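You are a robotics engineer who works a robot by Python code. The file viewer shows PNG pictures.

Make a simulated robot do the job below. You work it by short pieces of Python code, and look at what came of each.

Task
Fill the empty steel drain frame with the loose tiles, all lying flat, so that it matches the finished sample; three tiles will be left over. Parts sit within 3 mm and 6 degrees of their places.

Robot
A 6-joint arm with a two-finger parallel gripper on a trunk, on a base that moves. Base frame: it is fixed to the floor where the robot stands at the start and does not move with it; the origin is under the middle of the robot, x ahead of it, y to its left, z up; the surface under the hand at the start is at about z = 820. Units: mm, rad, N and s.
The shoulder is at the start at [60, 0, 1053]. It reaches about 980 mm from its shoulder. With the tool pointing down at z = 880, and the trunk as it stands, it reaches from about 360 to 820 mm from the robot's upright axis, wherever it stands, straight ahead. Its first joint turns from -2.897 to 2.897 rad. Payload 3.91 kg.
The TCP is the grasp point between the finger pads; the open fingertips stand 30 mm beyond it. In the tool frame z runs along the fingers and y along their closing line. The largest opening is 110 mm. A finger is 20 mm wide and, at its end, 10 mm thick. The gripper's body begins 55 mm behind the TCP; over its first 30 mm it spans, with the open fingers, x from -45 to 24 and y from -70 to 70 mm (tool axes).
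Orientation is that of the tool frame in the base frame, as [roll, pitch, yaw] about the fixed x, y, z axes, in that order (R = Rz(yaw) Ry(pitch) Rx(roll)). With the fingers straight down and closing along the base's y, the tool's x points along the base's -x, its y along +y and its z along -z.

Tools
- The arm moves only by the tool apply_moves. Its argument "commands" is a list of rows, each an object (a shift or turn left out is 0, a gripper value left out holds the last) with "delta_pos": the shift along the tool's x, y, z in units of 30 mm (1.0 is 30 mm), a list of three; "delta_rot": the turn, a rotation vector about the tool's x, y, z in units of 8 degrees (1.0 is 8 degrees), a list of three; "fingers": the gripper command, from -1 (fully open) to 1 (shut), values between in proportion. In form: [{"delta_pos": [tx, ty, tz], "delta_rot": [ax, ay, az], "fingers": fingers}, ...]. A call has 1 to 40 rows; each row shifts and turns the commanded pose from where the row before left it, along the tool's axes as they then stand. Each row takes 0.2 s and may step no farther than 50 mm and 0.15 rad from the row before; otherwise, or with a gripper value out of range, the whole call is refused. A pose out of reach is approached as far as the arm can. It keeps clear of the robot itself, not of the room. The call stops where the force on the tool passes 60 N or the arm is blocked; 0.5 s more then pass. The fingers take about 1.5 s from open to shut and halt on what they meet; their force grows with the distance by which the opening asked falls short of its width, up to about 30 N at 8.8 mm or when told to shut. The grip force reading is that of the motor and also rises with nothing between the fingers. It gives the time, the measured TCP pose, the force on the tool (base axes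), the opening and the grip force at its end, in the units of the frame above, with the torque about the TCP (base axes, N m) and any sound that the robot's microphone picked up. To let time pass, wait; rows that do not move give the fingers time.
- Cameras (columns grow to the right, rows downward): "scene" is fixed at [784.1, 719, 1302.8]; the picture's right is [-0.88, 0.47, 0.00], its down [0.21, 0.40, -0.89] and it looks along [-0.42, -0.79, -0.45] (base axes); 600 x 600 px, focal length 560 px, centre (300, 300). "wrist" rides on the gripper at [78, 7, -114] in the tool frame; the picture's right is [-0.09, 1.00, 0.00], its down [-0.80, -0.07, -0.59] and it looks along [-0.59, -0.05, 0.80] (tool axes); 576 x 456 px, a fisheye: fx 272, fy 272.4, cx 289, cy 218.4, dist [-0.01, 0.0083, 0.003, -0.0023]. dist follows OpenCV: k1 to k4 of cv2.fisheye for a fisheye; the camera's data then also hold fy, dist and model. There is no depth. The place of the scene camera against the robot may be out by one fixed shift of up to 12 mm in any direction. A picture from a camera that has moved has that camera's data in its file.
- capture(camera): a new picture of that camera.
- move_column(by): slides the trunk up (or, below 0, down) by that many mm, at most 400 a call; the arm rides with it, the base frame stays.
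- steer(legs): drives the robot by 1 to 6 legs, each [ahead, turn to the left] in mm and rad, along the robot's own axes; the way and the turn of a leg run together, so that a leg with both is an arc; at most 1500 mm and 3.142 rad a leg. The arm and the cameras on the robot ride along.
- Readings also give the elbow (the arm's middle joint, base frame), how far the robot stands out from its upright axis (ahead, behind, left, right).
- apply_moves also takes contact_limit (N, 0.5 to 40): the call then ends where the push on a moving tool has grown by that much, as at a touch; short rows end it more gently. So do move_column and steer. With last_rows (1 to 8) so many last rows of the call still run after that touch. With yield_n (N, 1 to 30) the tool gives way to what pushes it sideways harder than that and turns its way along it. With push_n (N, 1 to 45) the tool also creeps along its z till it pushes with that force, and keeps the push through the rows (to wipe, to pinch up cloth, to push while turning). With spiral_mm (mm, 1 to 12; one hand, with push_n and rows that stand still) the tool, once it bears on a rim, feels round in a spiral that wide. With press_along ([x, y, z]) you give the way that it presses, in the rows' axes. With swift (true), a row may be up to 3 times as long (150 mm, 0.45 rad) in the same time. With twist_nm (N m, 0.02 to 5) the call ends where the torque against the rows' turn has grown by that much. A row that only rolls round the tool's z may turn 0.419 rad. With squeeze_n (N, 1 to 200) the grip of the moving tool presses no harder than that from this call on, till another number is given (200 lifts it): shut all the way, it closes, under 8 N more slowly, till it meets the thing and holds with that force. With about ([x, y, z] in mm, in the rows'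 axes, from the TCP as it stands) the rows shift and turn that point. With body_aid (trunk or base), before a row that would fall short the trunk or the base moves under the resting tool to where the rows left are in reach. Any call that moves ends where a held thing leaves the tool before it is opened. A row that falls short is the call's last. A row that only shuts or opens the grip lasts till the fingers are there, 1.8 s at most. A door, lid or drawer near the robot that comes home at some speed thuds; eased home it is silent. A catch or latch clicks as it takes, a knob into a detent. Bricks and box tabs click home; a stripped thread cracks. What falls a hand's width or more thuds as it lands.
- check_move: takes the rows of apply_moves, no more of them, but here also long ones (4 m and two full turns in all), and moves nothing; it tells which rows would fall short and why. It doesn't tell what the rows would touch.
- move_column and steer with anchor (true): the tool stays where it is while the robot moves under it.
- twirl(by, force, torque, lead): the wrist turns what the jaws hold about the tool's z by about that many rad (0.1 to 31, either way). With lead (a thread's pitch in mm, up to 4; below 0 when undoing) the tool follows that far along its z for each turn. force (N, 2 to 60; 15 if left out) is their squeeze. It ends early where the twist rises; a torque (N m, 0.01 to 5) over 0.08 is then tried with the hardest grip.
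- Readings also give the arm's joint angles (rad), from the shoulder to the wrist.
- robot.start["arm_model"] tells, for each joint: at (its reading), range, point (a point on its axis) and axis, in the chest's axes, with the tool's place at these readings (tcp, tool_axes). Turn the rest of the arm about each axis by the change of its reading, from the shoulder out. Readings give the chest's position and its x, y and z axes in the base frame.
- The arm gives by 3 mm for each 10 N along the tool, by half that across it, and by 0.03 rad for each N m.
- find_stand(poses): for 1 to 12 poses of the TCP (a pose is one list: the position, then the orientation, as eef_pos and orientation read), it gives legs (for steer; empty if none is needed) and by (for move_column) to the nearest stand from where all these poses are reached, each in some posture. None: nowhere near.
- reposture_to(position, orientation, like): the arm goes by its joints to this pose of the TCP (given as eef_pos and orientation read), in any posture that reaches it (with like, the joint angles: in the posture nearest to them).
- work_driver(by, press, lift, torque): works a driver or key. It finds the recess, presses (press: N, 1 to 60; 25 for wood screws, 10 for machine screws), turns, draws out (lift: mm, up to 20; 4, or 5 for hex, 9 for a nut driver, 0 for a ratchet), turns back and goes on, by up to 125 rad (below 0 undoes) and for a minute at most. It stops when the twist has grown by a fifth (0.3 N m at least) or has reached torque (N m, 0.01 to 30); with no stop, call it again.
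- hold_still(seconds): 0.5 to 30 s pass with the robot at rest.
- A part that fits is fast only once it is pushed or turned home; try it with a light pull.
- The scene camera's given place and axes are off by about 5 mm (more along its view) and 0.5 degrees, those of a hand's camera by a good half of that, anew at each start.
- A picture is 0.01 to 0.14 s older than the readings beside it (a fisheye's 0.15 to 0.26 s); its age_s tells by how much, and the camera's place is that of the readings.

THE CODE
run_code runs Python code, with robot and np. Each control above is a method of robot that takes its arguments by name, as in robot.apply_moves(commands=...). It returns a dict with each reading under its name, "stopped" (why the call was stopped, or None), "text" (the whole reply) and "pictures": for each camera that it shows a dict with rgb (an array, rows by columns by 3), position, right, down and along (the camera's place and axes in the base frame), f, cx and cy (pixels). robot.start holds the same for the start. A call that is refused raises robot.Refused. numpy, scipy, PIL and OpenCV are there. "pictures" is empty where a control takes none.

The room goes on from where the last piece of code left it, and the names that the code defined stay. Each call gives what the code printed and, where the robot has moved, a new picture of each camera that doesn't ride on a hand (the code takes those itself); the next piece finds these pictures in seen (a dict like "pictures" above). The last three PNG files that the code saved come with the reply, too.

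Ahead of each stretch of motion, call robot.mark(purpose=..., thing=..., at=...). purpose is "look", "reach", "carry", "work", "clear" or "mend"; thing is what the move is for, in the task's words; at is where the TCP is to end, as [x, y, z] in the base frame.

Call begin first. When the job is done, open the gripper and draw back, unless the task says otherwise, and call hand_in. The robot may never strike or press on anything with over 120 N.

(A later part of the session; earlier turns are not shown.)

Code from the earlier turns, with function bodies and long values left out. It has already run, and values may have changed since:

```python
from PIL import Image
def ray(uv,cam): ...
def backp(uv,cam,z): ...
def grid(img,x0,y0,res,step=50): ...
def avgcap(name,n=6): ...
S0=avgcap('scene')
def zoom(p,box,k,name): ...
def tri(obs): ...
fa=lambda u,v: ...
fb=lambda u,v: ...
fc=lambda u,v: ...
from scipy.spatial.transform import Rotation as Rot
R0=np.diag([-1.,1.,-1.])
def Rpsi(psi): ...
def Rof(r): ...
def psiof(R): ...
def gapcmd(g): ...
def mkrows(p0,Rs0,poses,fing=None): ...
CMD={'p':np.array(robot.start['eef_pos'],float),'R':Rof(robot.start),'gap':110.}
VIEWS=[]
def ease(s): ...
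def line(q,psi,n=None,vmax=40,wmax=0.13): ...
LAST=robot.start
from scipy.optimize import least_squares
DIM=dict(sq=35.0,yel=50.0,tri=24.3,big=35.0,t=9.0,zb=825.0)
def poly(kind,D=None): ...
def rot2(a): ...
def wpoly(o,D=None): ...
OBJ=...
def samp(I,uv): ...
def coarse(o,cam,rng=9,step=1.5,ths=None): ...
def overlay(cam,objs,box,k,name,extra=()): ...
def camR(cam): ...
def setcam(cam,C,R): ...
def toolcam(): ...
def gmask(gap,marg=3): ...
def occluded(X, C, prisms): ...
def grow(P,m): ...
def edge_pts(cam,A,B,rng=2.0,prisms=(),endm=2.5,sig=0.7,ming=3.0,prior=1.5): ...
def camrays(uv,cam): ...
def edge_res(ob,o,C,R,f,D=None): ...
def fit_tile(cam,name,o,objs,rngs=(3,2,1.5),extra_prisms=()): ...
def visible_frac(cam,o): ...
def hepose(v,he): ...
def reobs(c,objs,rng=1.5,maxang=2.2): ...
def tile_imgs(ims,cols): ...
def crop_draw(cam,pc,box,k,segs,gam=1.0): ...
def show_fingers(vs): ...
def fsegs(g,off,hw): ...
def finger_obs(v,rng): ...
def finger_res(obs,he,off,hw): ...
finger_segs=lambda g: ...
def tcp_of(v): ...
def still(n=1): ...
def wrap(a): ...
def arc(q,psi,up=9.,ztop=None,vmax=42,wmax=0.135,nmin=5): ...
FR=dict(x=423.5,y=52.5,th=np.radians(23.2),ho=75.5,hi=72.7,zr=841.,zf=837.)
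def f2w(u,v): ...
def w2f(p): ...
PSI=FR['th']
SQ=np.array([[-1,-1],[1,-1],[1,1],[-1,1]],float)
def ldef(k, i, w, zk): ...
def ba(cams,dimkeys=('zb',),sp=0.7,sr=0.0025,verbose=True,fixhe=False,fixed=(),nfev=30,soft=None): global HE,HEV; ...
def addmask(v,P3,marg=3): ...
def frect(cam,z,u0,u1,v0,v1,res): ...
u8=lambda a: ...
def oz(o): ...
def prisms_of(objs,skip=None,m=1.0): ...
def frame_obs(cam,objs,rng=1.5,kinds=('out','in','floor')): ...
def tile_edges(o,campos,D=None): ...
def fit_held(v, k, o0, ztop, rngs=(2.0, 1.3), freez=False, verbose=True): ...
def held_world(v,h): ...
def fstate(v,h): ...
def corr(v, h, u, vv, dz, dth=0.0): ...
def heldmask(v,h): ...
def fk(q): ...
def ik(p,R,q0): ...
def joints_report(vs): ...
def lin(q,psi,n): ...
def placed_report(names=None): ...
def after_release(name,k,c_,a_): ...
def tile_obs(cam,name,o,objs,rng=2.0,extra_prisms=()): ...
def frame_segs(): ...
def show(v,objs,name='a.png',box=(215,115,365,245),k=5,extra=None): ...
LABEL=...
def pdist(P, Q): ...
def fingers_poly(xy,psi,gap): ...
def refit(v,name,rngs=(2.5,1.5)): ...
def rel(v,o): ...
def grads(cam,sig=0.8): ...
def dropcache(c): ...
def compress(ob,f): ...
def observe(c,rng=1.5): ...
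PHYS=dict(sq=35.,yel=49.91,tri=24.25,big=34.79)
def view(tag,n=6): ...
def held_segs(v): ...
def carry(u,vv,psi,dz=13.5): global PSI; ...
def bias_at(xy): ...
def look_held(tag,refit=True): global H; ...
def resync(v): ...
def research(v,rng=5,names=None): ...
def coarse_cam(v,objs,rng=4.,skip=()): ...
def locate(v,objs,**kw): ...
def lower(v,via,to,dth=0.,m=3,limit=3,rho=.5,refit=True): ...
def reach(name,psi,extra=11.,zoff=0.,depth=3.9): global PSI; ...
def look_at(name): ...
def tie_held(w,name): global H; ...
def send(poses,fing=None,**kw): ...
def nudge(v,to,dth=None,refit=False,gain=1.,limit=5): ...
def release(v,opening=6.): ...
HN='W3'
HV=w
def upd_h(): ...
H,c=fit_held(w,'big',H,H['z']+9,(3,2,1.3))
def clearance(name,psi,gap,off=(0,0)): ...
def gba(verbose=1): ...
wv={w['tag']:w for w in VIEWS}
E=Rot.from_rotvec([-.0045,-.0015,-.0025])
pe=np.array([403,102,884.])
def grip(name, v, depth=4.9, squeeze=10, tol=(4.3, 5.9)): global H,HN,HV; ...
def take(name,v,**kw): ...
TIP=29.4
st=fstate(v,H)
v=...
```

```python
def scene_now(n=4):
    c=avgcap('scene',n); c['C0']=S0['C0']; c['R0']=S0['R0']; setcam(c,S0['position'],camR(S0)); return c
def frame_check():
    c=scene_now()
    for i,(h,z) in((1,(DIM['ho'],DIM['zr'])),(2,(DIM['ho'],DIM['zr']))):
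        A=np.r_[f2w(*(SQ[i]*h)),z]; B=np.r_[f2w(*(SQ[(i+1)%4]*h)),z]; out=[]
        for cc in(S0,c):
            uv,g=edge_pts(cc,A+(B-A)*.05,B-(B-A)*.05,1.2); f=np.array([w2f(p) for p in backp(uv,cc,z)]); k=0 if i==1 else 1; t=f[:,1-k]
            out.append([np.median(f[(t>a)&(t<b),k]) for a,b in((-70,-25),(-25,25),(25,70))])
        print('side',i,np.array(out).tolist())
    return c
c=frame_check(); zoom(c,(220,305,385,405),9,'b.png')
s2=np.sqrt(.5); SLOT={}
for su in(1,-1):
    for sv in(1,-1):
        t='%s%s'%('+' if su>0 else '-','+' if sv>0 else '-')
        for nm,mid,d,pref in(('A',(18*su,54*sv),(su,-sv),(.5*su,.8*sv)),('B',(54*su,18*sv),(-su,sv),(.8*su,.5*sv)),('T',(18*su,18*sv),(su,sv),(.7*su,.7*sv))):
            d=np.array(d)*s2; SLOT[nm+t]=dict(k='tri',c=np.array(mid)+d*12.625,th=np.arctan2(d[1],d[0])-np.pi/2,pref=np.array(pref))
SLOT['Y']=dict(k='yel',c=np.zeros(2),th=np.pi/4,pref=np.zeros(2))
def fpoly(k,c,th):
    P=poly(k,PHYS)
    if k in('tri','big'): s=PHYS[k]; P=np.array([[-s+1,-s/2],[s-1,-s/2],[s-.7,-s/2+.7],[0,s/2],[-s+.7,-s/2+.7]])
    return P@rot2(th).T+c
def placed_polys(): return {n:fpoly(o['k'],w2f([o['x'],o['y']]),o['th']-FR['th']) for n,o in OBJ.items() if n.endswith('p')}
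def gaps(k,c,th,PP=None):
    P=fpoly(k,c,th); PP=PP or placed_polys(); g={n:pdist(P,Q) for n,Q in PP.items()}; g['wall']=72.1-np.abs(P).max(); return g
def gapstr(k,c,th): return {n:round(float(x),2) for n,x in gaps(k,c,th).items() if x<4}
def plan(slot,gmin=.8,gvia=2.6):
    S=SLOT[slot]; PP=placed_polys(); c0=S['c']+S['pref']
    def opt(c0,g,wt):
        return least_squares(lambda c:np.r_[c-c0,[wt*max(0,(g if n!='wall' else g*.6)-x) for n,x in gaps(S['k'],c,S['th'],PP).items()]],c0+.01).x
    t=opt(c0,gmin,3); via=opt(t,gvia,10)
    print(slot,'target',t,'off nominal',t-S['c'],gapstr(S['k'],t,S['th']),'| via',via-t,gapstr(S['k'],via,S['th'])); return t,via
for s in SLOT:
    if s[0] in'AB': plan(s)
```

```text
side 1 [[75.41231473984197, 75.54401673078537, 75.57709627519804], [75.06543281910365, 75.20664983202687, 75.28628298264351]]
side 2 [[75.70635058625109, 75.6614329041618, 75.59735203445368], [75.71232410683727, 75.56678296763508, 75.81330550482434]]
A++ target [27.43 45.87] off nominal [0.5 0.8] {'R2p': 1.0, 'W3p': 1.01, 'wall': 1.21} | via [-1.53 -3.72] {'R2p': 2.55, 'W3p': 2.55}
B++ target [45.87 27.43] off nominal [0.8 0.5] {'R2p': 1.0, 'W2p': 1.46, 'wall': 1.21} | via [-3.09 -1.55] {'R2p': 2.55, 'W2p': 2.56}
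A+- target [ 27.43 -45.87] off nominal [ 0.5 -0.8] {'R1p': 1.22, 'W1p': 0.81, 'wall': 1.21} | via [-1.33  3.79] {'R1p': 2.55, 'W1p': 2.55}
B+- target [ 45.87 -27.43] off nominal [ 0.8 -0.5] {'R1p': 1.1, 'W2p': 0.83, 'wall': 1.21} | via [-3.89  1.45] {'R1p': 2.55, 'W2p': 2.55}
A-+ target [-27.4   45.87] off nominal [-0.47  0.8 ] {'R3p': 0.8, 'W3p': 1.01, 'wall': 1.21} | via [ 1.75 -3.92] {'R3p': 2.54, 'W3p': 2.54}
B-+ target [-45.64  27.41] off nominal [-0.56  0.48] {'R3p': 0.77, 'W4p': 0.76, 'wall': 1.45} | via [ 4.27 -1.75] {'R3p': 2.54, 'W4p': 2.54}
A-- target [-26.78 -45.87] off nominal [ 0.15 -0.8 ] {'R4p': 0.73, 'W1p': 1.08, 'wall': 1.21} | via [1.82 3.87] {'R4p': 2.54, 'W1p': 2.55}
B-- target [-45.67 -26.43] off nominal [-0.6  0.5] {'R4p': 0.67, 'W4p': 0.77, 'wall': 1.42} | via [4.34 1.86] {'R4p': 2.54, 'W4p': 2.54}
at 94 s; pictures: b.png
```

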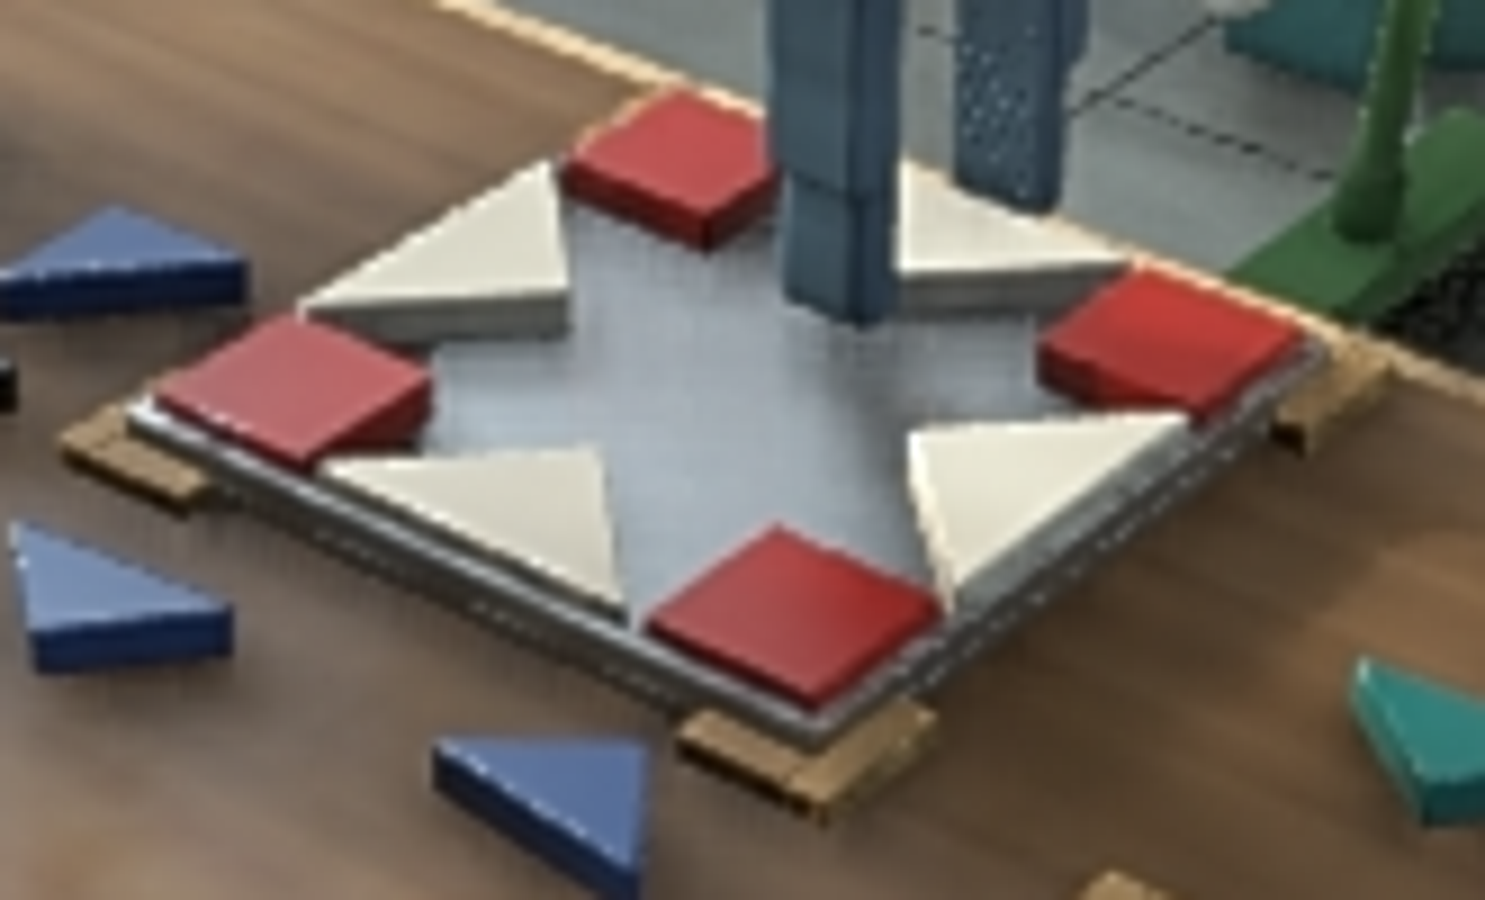

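```python
_observe=observe
def observe(c,rng=1.5):
    _observe(c,rng)
    if 'model' in c and np.abs(w2f(tcp_of(c)[0])).max()<70:
        for b in c['obs']:
            if b['name']!='F' and not b['name'].endswith('p'): b['sig']*=2.2
def reach(name,psi,extra=10.,depth=4.7,off=(0,0),limit=None):
    global PSI
    o=OBJ[name]; g=DIM[o['k']]+extra; b=bias_at(0); print('clearance',clearance(name,psi,g,off),'bias',b); xy=np.array([o['x'],o['y']])+rot2(psi)@off; q=np.r_[xy,DIM['zb']+9-depth+TIP]-b
    robot.mark(purpose='reach',thing=LABEL[name[0]],at=[round(xy[0]),round(xy[1]),round(DIM['zb']+9-depth+TIP)])
    if limit:
        P=arc(q+[0,0,10],psi)+[(q+[0,0,5],Rpsi(psi))]; send(P,[None]+[gapcmd(g)]*(len(P)-1)); PSI=psi
    else:
        P=arc(q+[0,0,15],psi)+[(q+[0,0,d],Rpsi(psi)) for d in(7,2,0)]; send(P,[None]+[gapcmd(g)]*(len(P)-1)); PSI=psi
    return look_at(name)
def look_at(name):
    v=view(name+' at'); locate(v,OBJ); gba(0); observe(v,1.3); gba(0); d,a=rel(v,OBJ[name]); print('tile in hand frame',d[:2],'true depth %.2f'%(d[2]+TIP),'ang %.2f'%np.degrees(a)); show(v,OBJ); return v
v=reach('B2',wrap(OBJ['B2']['th']))
```

```text
clearance [(8.1, 'block3'), (14.9, 'frame')] bias [ 0.74 -1.6  -0.7 ]
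t 96.3 n 11 pos [552.2, 62.9, 863.9] err [ 1.6  -1.17 -1.16] rot err(mrad) [ 0.88  4.6  -2.96] F [0.3, -0.4, 0.4] gap 35.6 0.1 stopped None
B2 at tcp [551.82  62.81 863.11] | -cmd [ 1.22 -1.26 -1.95] [ 0.76  2.35 -4.22] | dl [ 0.17 -0.19  0.54 -0.12  0.03  0.69] n 42 med 1.03
tile in hand frame [ 0.07 -0.5 ] true depth 5.87 ang 0.23
at 96 s; pictures: scene, a.png
```

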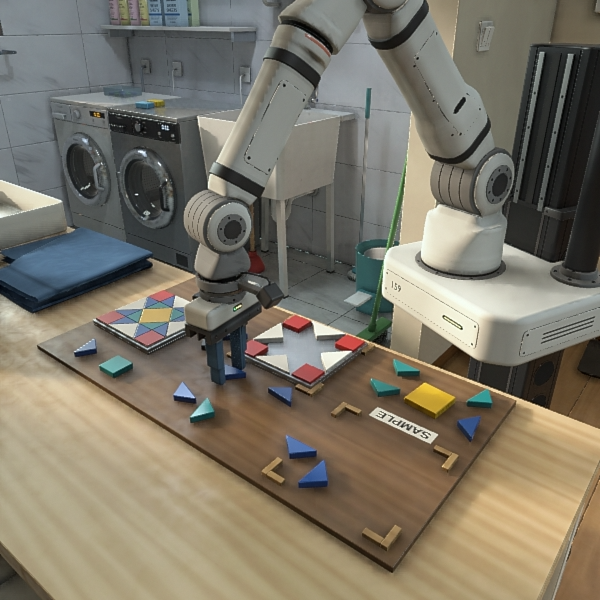

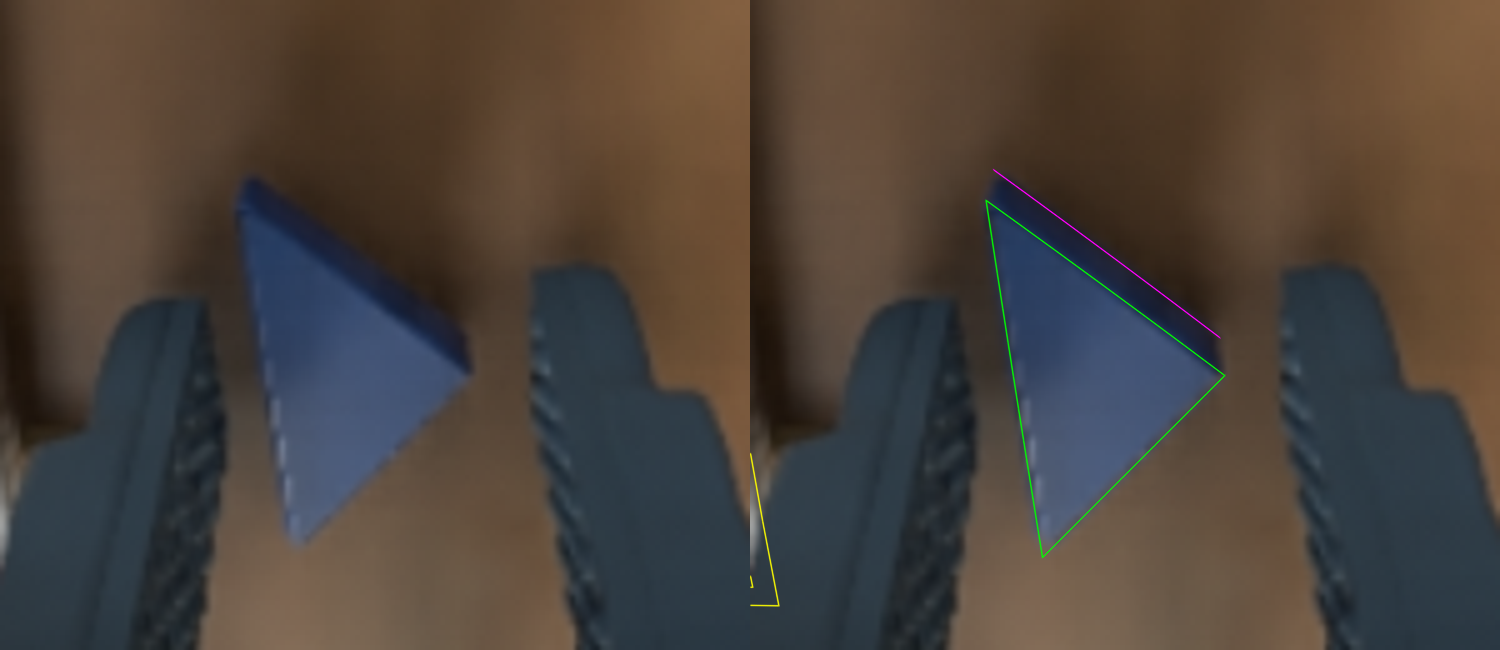

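```python
def tdepth(): return H['z']+9+TIP
def slot_psi(slot):
    a=FR['th']+SLOT[slot]['th']-H['th']; step=np.pi/2 if SLOT[slot]['k']=='yel' else 2*np.pi
    return a+np.round((PSI-a)/step)*step
def carry_slot(slot,dz=12.5):
    global SL,TG,VIA
    SL=slot; TG,VIA=plan(slot); psi=slot_psi(slot); print('psi',np.degrees(psi)); return carry(VIA[0],VIA[1],psi,dz)
if take('B2',v,depth=4.8,tol=(4.2,5.4)): v=carry_slot('A+-')
```

```text
true depth 5.87
t 97.3 n 2 pos [551.8, 62.6, 865.8] err [ 1.2  -1.47 -0.17] rot err(mrad) [-4.09 -2.94 -4.97] F [-0.5, 0.0, -0.5] gap 29.7 0.1 stopped None
B2 at tcp [551.64  62.85 864.14] | -cmd [ 1.04 -1.23 -1.84] [-2.32 -4.32 -4.51] | dl [ 1.75  0.61 -1.97  1.19  1.88  0.45] n 42 med 1.02
tile in hand frame [ 0.   -0.44] true depth 4.82 ang 0.27
true depth 4.82
t 98.1 n 1 pos [551.2, 63.0, 865.7] err [ 0.6  -1.07 -0.27] rot err(mrad) [-1.26  2.27 -4.97] F [-0.4, -0.4, 0.9] gap 23.5 8.3 stopped None
B2 grip tcp [551.18  62.51 864.75] | -cmd [ 0.58 -1.56 -1.22] [ 0.55  2.39 -4.18] | dl [-0.97  0.04 -1.43  1.28  2.26  0.87] n 38 med 0.78
held [  0.     0.43   0.23 -25.18] [(0, 'top', 66, -0.32), (1, 'top', 46, -0.15), (2, 'top', 53, -0.55), (2, 'bot', 49, -0.01)]
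depth tied 4.82 tcp-cmd [ 0.61 -1.53 -1.14] dl [-0.94  0.09 -1.36  1.11  2.24  0.76]
held ok True true depth 4.22
A+- target [ 27.43 -45.87] off nominal [ 0.5 -0.8] {'R1p': 1.21, 'W1p': 0.9, 'wall': 1.21} | via [-1.34  3.68] {'R1p': 2.55, 'W1p': 2.55}
psi -21.68475850265439
t 100.6 n 10 pos [465.2, 25.3, 881.5] err [ 0.65 -0.76 -0.85] rot err(mrad) [ 0.92  0.71 -4.12] F [0.1, 0.5, -0.4] gap 23.5 8.3 stopped None
B2 over tcp [464.83  25.52 881.09] | -cmd [ 0.27 -0.54 -1.26] [ 0.19  0.62 -3.37] | dl [-0.09 -1.08 -0.96 -1.29  1.11  0.98] n 35 med 0.56
held [  0.04   0.27   0.13 -25.19] [(0, 'top', 64, 0.39), (1, 'top', 46, 0.03), (2, 'top', 53, -0.59), (2, 'bot', 50, 0.05)]
STATE u,v,dz,ang [ 25.95 -41.18  12.09  -0.29]
at 101 s; pictures: scene, b.png, a.png
```

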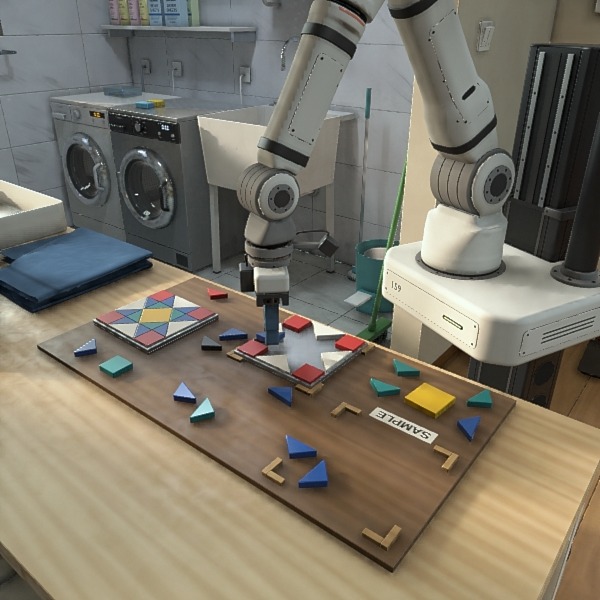

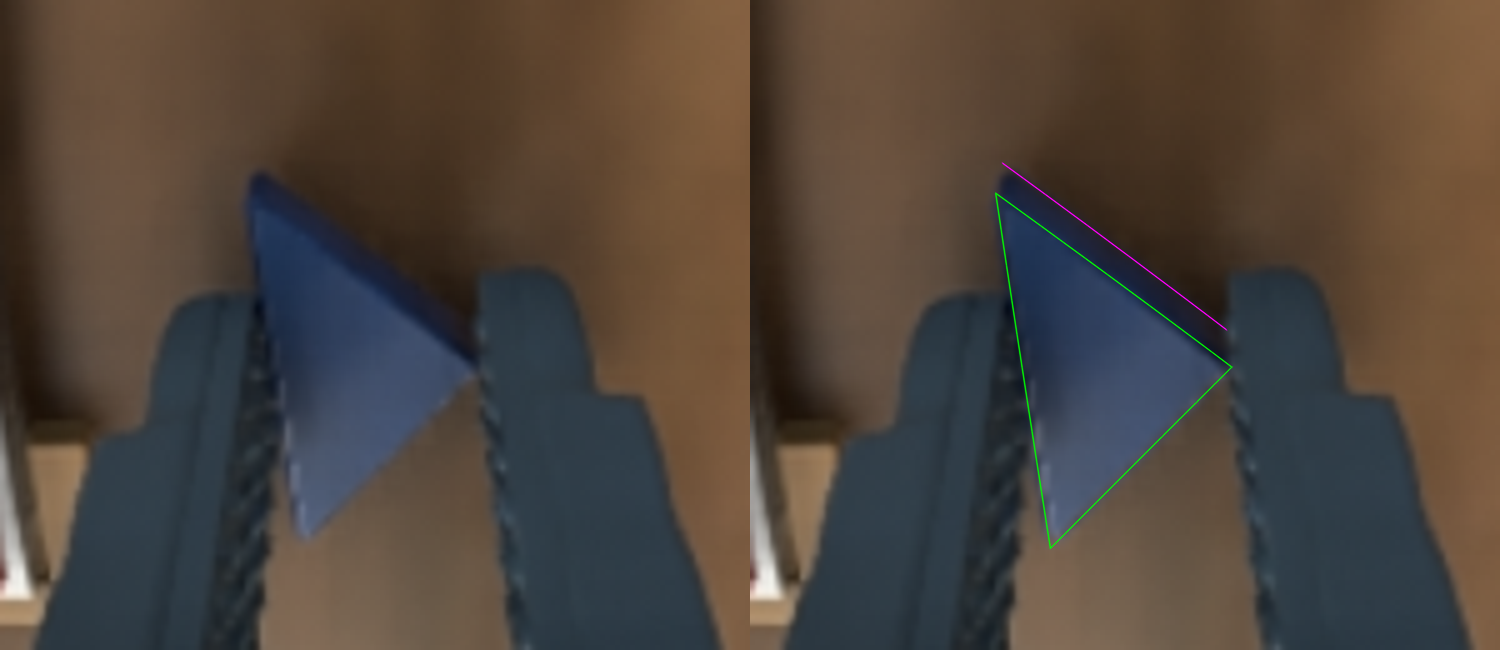

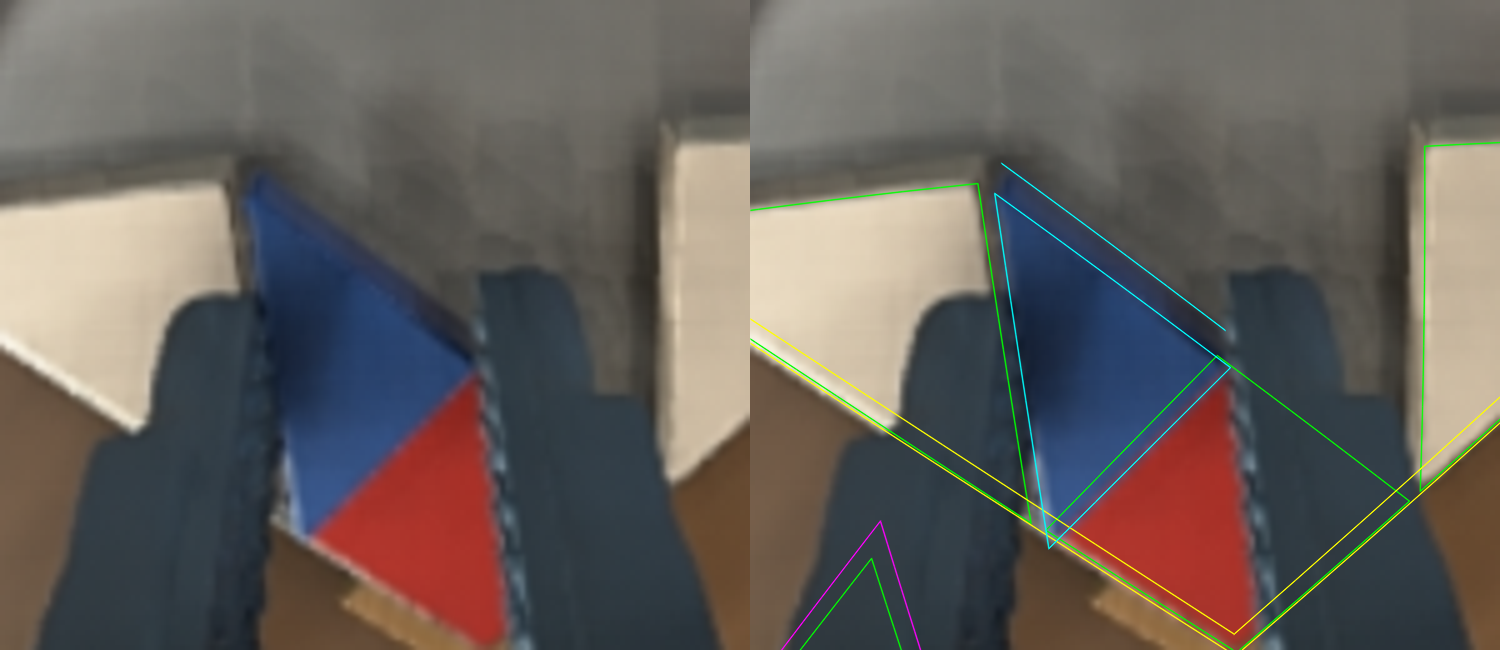

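```python
def report(v):
    st=fstate(v,H); S=SLOT[SL]; print('to target',TG-st[:2],'off nominal',st[:2]-S['c'],'ang %.2f'%st[3],'tips over tops %.2f'%(st[2]-tdepth()),gapstr(S['k'],st[:2],S['th']+np.radians(st[3]))); return st
def insert(v,lag=.6,clear=1.5):
    d=TG-VIA; d=d/max(np.linalg.norm(d),1e-6); t=TG+d*lag; dz=tdepth()+clear
    v=lower(v,(VIA[0],VIA[1],dz),(t[0],t[1],dz),refit=False,limit=2.5); report(v); return v
v=insert(v)
```

```text
t 102.1 n 7 pos [465.0, 22.0, 875.6] err [-2.97 -0.4  -0.18] rot err(mrad) [-0.19  1.15  1.88] F [-1.0, -0.1, 0.4] gap 23.5 8.5 stopped None
B2 in tcp [466.18  22.62 874.65] | -cmd [-1.79  0.23 -1.13] [0.33 1.26 0.69] | dl [-0.38  1.06 -0.66 -0.49  1.15  1.77] n 36 med 0.62
held [  0.16   0.28  -0.08 -25.19] [(0, 'top', 64, 0.27), (1, 'top', 46, 0.03), (2, 'top', 50, -0.2), (2, 'bot', 50, 0.04)]
STATE u,v,dz,ang [ 25.98 -44.39   5.65   0.23]
to target [ 1.45 -1.48] off nominal [-0.95  0.68] ang 0.23 tips over tops 1.45 {'R1p': 2.59, 'W1p': 0.84, 'wall': 2.72}
at 102 s; pictures: scene, a.png
```

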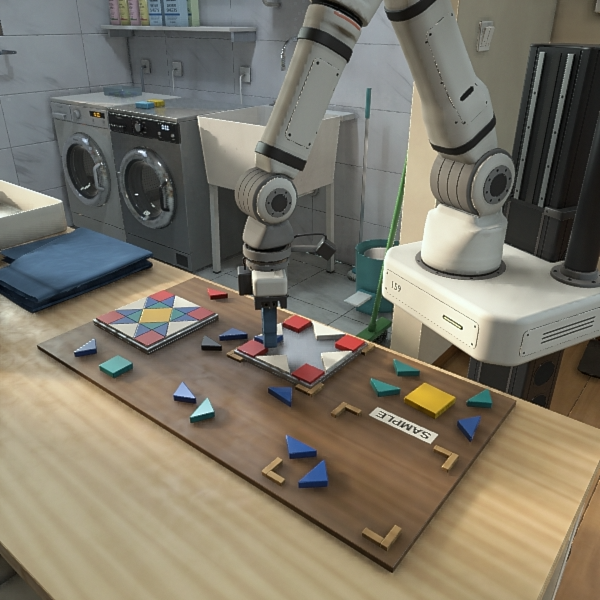

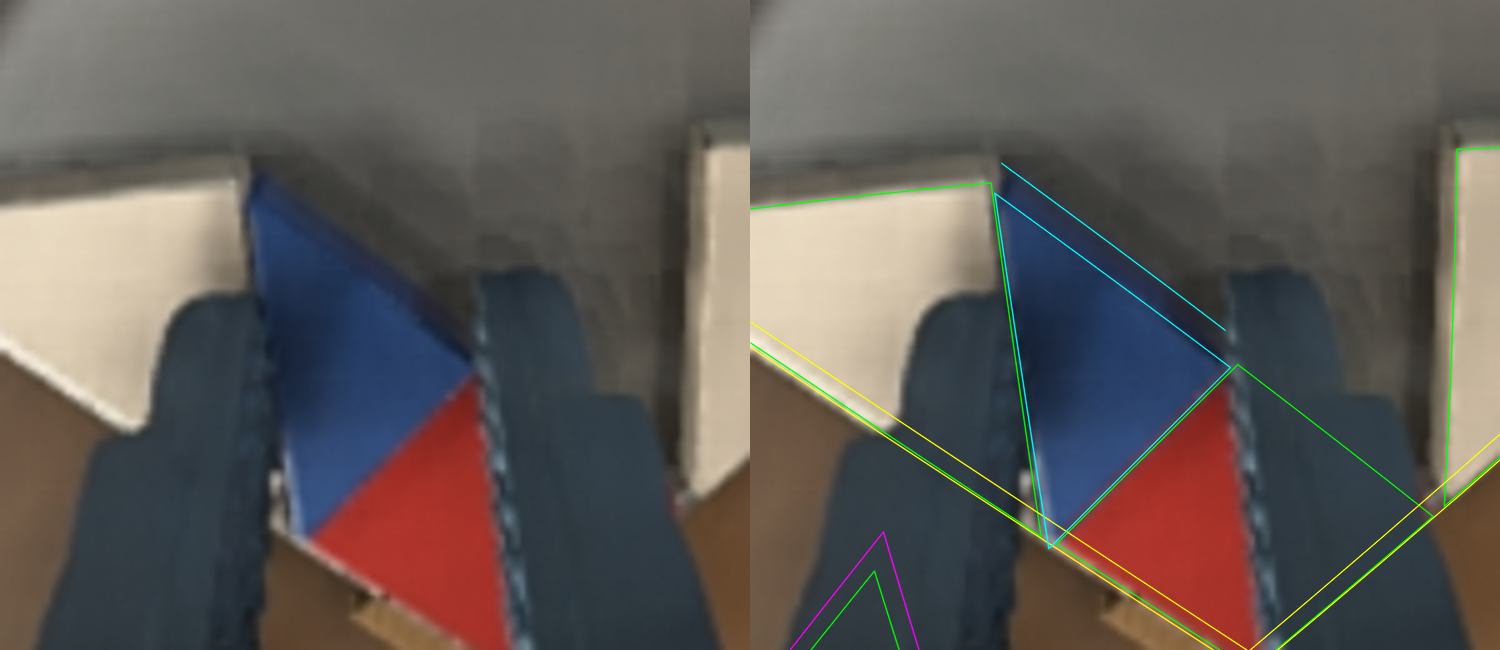

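```python
def settle(v,tol=.65,tries=3,clear=1.2):
    for i in range(tries+1):
        st=fstate(v,H); S=SLOT[SL]; g=gaps(S['k'],st[:2],S['th']+np.radians(st[3])); c=st[2]-tdepth()
        ok=np.linalg.norm(TG-st[:2])<tol*1.5 and np.abs(TG-st[:2]).max()<tol*1.25 and min(g.values())>.1 and .15<c and st[2]<8.0 and abs(st[3])<1.3
        if ok or i==tries or LAST['stopped']: break
        z=st[2] if .6<c<2.2 and st[2]<7.6 else st[2]+(tdepth()+clear-st[2])*(.6 if c>clear else 1)
        v=nudge(v,(TG[0],TG[1],z),dth=0. if abs(st[3])>.8 else None,limit=3); report(v)
    print('settled',ok); return v,ok
def drop(v):
    w=release(v); o=OBJ[HN+'p']; c=w2f([o['x'],o['y']]); S=SLOT[SL]; S['tile']=HN+'p'; print('LIES off nominal',c-S['c'],'to target',TG-c); return w
v,ok=settle(v)
if ok: Image.open('a.png').save('c.png'); v=drop(v)
```

```text
t 102.9 n 3 pos [469.7, 21.2, 874.5] err [-0.19 -0.42 -1.28] rot err(mrad) [0.18 2.08 1.88] F [-1.3, 0.7, 0.4] gap 23.5 8.0 stopped None
B2 in tcp [469.07  20.72 874.61] | -cmd [-0.81 -0.9  -1.17] [0.16 2.37 0.49] | dl [ 0.44  0.5  -0.02 -0.24  1.96  3.2 ] n 36 med 0.49
held [  0.14   0.21  -0.08 -25.2 ] [(0, 'top', 64, 0.51), (1, 'top', 46, 0.06), (2, 'top', 51, -0.16), (2, 'bot', 50, 0.07)]
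STATE u,v,dz,ang [ 27.81 -47.25   5.6    0.21]
to target [-0.38  1.38] off nominal [ 0.88 -2.18] ang 0.21 tips over tops 1.40 {'R1p': 0.76, 'W1p': 0.14, 'wall': -0.14}
t 103.9 n 3 pos [469.7, 21.5, 874.4] err [ 0.72 -1.23 -1.38] rot err(mrad) [-1.69  2.81  1.88] F [-0.6, 0.1, 0.7] gap 23.5 8.7 stopped None
B2 in tcp [469.34  20.71 874.21] | -cmd [ 0.36 -2.02 -1.57] [-1.62  3.65 -1.62] | dl [ 0.92  0.33 -0.19 -0.79  3.45  1.79] n 33 med 0.45
held [  0.15   0.15  -0.26 -25.21] [(0, 'top', 63, 0.78), (1, 'top', 46, 0.09), (2, 'top', 50, -0.19), (2, 'bot', 50, 0.1)]
STATE u,v,dz,ang [ 27.99 -47.39   5.24   0.1 ]
to target [-0.56  1.52] off nominal [ 1.06 -2.32] ang 0.10 tips over tops 1.05 {'R1p': 0.63, 'W1p': 0.21, 'wall': -0.29}
t 104.8 n 3 pos [467.8, 23.1, 875.6] err [-0.06 -0.8  -0.18] rot err(mrad) [-0.19  1.15  1.88] F [-0.3, -0.2, 0.4] gap 23.5 7.9 stopped None
B2 in tcp [468.66  21.96 875.34] | -cmd [ 0.8  -1.94 -0.44] [-1.76  1.23 -1.26] | dl [-0.24 -0.13  0.57 -2.15  1.06  0.02] n 36 med 0.59
held [  0.15   0.21  -0.2  -25.22] [(0, 'top', 64, 0.46), (1, 'top', 46, 0.05), (2, 'top', 53, -0.17), (2, 'bot', 50, 0.07)]
STATE u,v,dz,ang [ 27.96 -46.02   6.28   0.11]
to target [-0.54  0.15] off nominal [ 1.04 -0.95] ang 0.11 tips over tops 2.10 {'R1p': 0.65, 'W1p': 1.16, 'wall': 1.08}
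settled True
t 105.3 n 1 pos [467.9, 23.2, 875.5] err [ 0.04 -0.7  -0.28] rot err(mrad) [-0.19  1.15  1.88] F [-0.4, -0.6, -0.6] gap 29.5 0.1 stopped None
B2p [ 27.9  -44.77] -0.43 sd [0.13 0.13 0.44]
[(0, 'top', 53, 1.62), (1, 'top', 42, 0.04), (2, 'top', 52, 0.27), (2, 'bot', 49, 0.01)]
rms 1.11 med 0.53 5168 it 16 HE [-0.03 -1.88  2.9   4.48 -1.1   3.12] sd [0. 0. 0. 0. 0. 0.] [  78.2     6.85 -110.05]
{'zb': (830.67, 0.13), 'ho': (75.23, 0.03), 'hi': (72.16, 0.04), 'zr': (839.7, 0.14), 'zf': (834.84, 0.13)} F [424.75  53.15  23.55]
R1p [ 54.71 -54.61] 0.03 sd [0.13 0.13 0.09]
R2p [54.51 54.52] 0.11 sd [0.13 0.13 0.08]
R3p [-54.35  54.37] 0.14 sd [0.13 0.13 0.09]
R4p [-53.72 -53.08] -0.14 sd [0.13 0.13 0.1 ]
W1p [  0.32 -54.79] -0.39 sd [0.14 0.14 0.13]
W3p [-0.01 54.53] -0.00 sd [0.13 0.13 0.07]
W2p [54.58 -0.43] 0.19 sd [0.13 0.13 0.08]
W4p [-54.54   0.53] 0.03 sd [0.13 0.14 0.09]
B2p [ 27.89 -44.77] -0.43 sd [0.18 0.18 0.44]
LIES off nominal [0.97 0.31] to target [-0.47 -1.11]
at 105 s; pictures: scene, c.png, a.png
```

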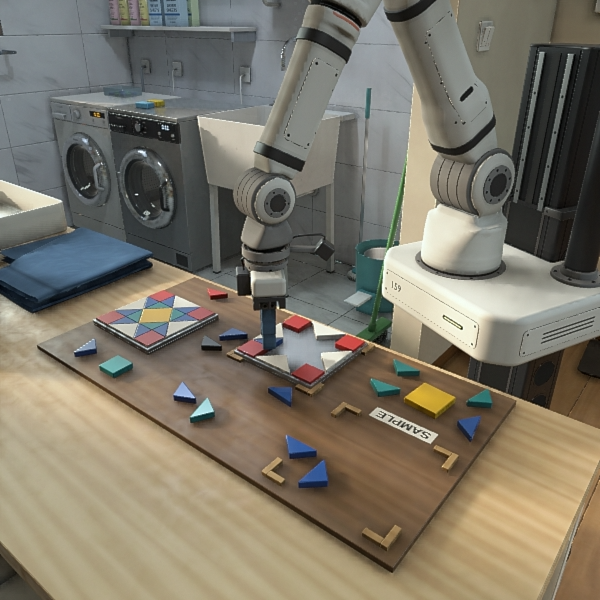

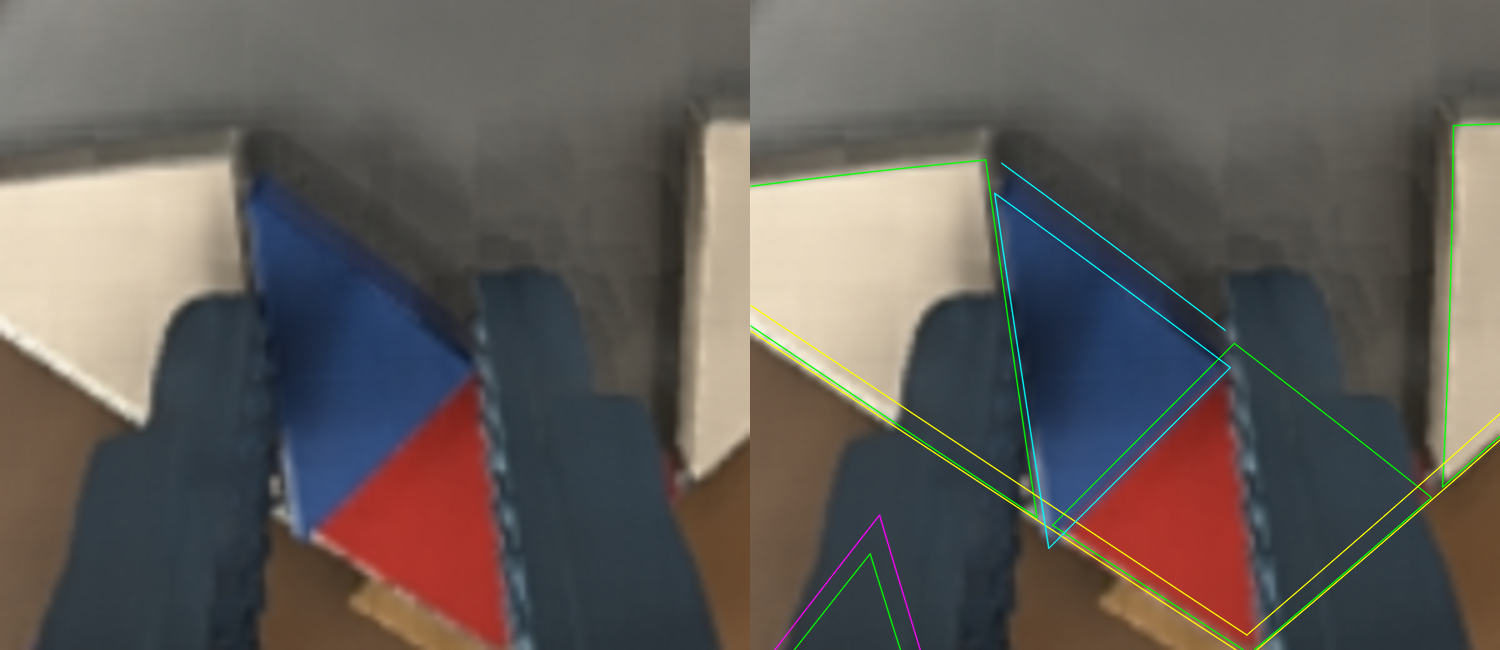

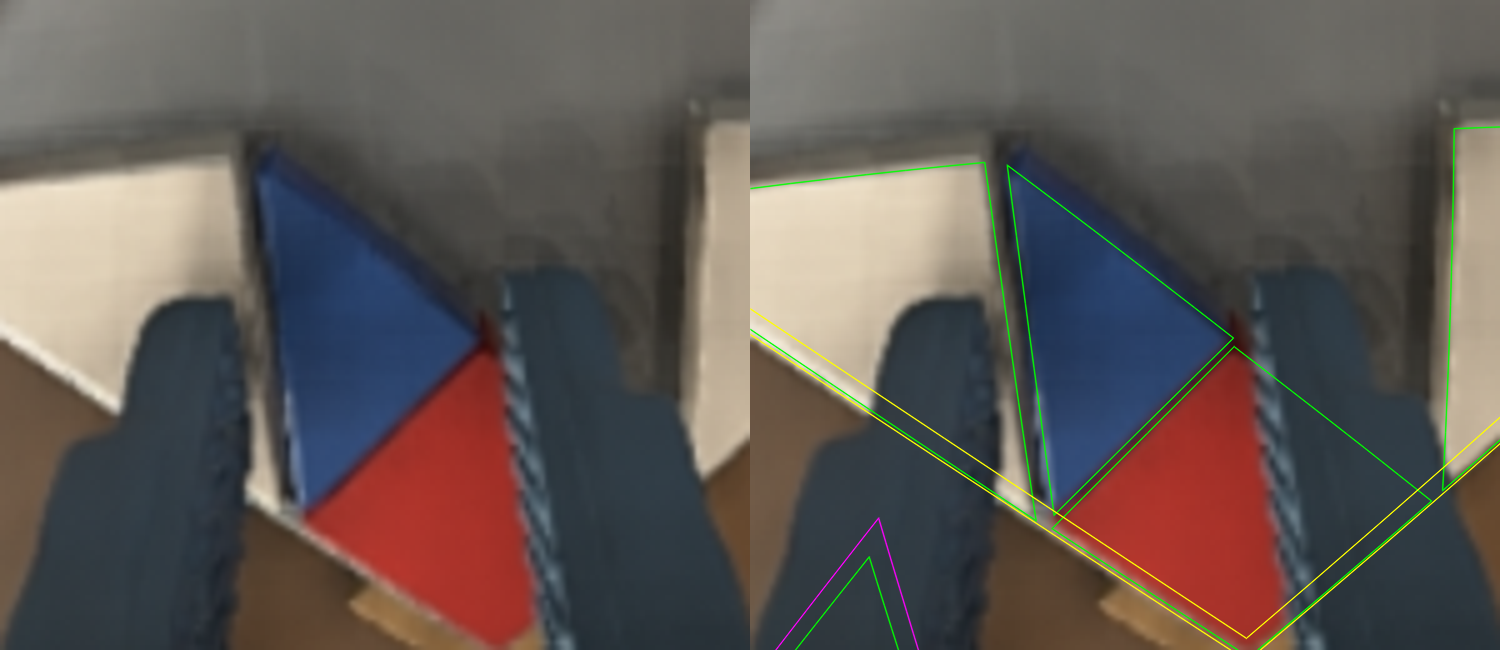

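```python
BAND=np.array([1.15,0.75])
def radial(p):
    a=np.arctan2(p[1],p[0]-60); return rot2(a)
def band_cmd(v,d):
    # command shift that moves the tool by d (world xy), allowing for the joints' play
    Q=radial(CMD['p']); e=Q.T@(tcp_of(v)[0]-CMD['p']-bias_at(0))[:2]; dl=Q.T@d; w=np.clip(np.abs(dl)/.6,0,1)
    e2=w*(-BAND*np.sign(dl))+(1-w)*np.clip(e,-BAND,BAND); return Q@(dl+.8*(e-e2))
def nudge(v,to,dth=None,refit=False,limit=3):
    q,psi=corr(v,H,*to,dth or 0.); d=q-CMD['p']; d[:2]=band_cmd(v,d[:2]); n=int(np.clip(np.ceil(np.linalg.norm(d)/.8),2,5))
    send(lin(CMD['p']+d,psi if dth is not None else psiof(CMD['R']),n),contact_limit=limit)
    v=look_held(HN+' in',refit); show(v,OBJ,extra=held_segs(v)); return v
def insert(v,clear=1.4):
    dz=tdepth()+clear; d=rot2(FR['th'])@(TG-VIA); Q=radial(CMD['p']); lag=rot2(-FR['th'])@Q@(BAND*np.tanh(Q.T@d/1.5)); t=TG+lag
    v=lower(v,(VIA[0],VIA[1],dz),(t[0],t[1],dz),refit=False,limit=2.5,rho=.3); report(v); return v
def settle(v,tries=2,clear=1.2):
    for i in range(tries+1):
        st=fstate(v,H); S=SLOT[SL]; g=gaps(S['k'],st[:2],S['th']+np.radians(st[3])); c=st[2]-tdepth(); off=st[:2]-S['c']; e=st[:2]-TG
        out={'A':np.array([0,np.sign(S['c'][1])]),'B':np.array([np.sign(S['c'][0]),0]),'T':np.sign(S['c'])*s2,'Y':np.zeros(2)}[SL[0]]
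        ok=np.linalg.norm(e)<1.4 and e@out>-.55 and np.linalg.norm(off)<2.1 and min(g.values())>.05 and .1<c and st[2]<8.0 and abs(st[3])<1.3
        if ok or i==tries or LAST['stopped']: break
        z=st[2] if .6<c<2.2 and st[2]<7.6 else st[2]+(tdepth()+clear-st[2])*(.6 if c>clear else 1)
        v=nudge(v,(TG[0],TG[1],z),dth=0. if abs(st[3])>.8 else None); report(v)
    print('settled',ok); return v,ok
v=reach('B5',wrap(OBJ['B5']['th']),extra=8,off=(-2.5,-1.0),limit=True)
```

```text
clearance [(-3.6, 'block2'), (24.9, 'B6')] bias [ 0.5  -1.46 -0.87]
t 107.8 n 11 pos [538.8, 255.9, 871.5] err [ 1.09 -0.43  1.25] rot err(mrad) [-2.48 -1.79  1.76] F [1.2, 1.0, -0.1] gap 31.2 0.1 stopped None
B5 at tcp [538.46 253.58 874.01] | -cmd [ 0.75 -2.74  3.76] [-5.75 -5.03  2.58] | dl [-0.67 -1.68  3.44 -1.27 -1.52  2.2 ] n 31 med 0.54
tile in hand frame [0.45 1.36] true depth -4.66 ang 0.42
at 108 s; pictures: scene, a.png
```

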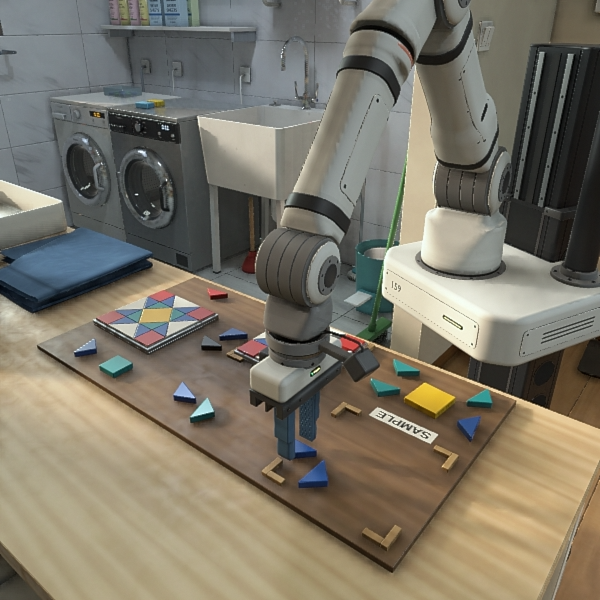

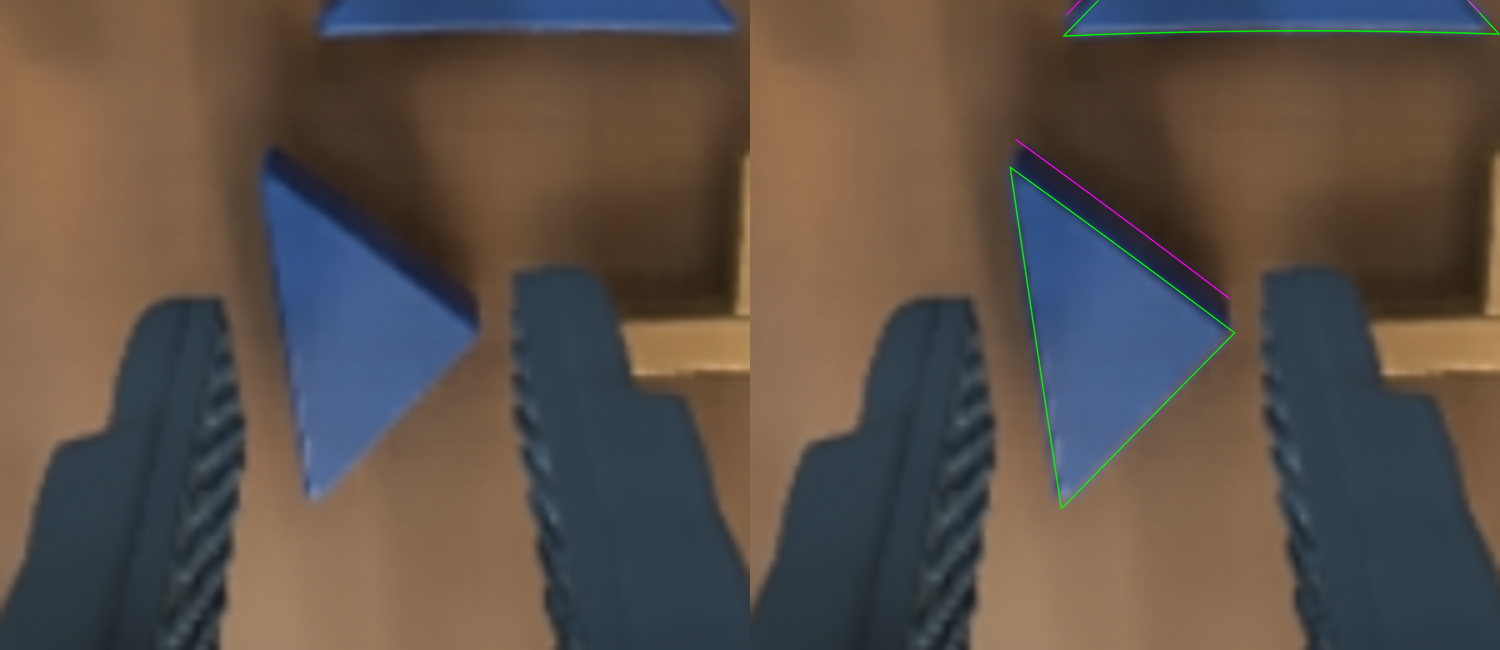

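```python
print([round(w['age_s'],2) for w in VIEWS[-8:]])
LAST=robot.hold_still(seconds=0.5); print(LAST['t'],LAST['eef_pos'])
v=look_at('B5')
```

```text
[0.17, 0.16, 0.18, 0.18, 0.19, 0.17, 0.19, 0.16]
108.3 [538.7, 255.6, 871.9]
B5 at tcp [538.24 253.95 871.15] | -cmd [ 0.53 -2.38  0.91] [-5.52 -5.02  3.84] | dl [-0.68 -0.98  0.11 -2.15 -0.6   2.43] n 29 med 0.59
tile in hand frame [1.01 1.43] true depth -2.13 ang 0.34
at 108 s; pictures: scene, a.png
```

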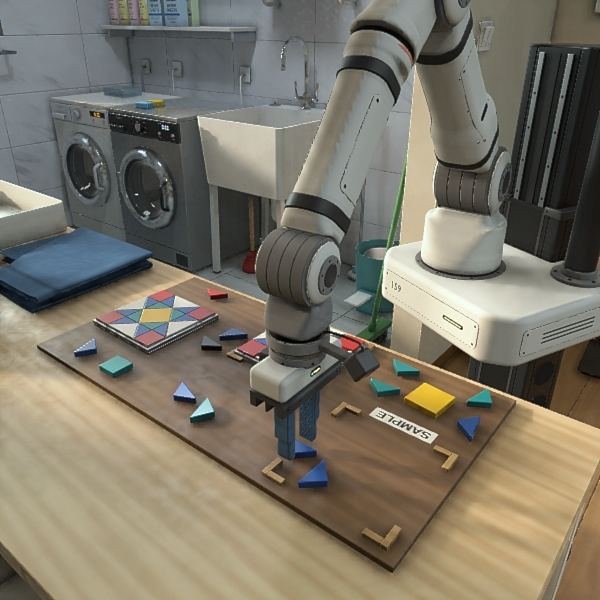

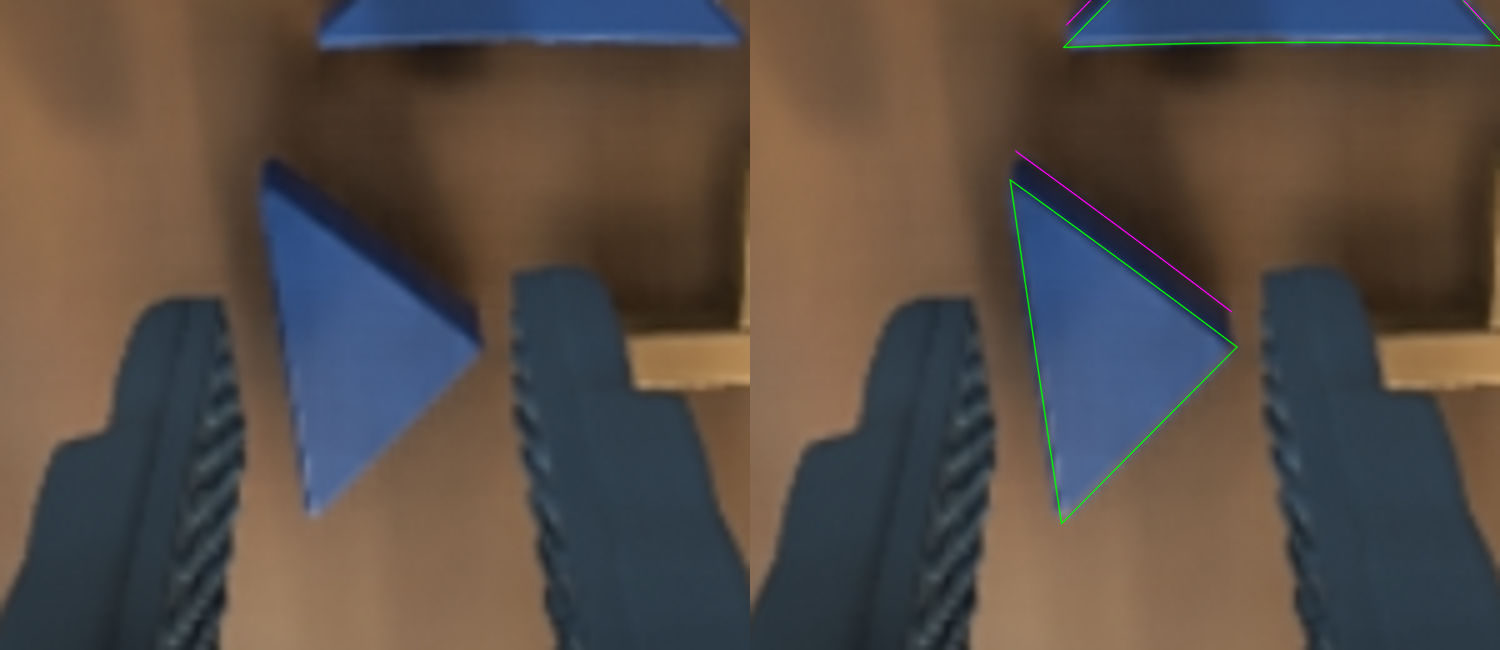

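```python
stale=VIEWS.pop(-2)
_send2=send
def send(poses,fing=None,rest=2,**kw):
    moving=np.linalg.norm(np.array(poses[-1][0])-CMD['p'])>.05 and not(len(poses)>1 and np.allclose(poses[-1][0],poses[-2][0]))
    if moving and rest:
        poses=list(poses)+[poses[-1]]*rest
        if isinstance(fing,list): fing=fing+[None]*rest
    return _send2(poses,fing,**kw)
BAND=np.array([.7,.5]); NB=len(VIEWS)-1
def bias_at(xy):
    I=[i for i,w in enumerate(VIEWS) if 'cmd' in w and w['cmd'][2]<900]; E=np.array([tcp_of(VIEWS[i])[0]-VIEWS[i]['cmd'] for i in I])
    w=np.exp(-np.arange(len(E))[::-1]/15)*np.array([1 if i>=NB or VIEWS[i]['tag'][-3:] in('rip','set') else .4 for i in I]); return (E*w[:,None]).sum(0)/w.sum()
p=CMD['p'].copy(); R=CMD['R'].copy()
send([(p+[0,0,-d],R) for d in(2.4,4.2,5.3,6.0)],contact_limit=2.5)
v=look_at('B5')
```

```text
t 109.7 n 6 pos [538.9, 255.6, 865.3] err [ 1.19 -0.73  1.05] rot err(mrad) [-1.64 -3.61  3.76] F [-0.4, 0.5, 1.3] gap 31.2 0.1 stopped stopped in row 5: the force on the tool changed by as much as was asked; the commanded pose now lies on the row's line, as far along as the tool got
B5 at tcp [537.76 254.33 864.86] | -cmd [ 0.05 -2.    0.62] [-4.73 -5.7   2.9 ] | dl [-1.56  0.13 -0.74 -2.3  -2.11  2.35] n 29 med 0.69
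tile in hand frame [1.65 1.77] true depth 4.17 ang 0.30
at 110 s; pictures: scene, a.png
```

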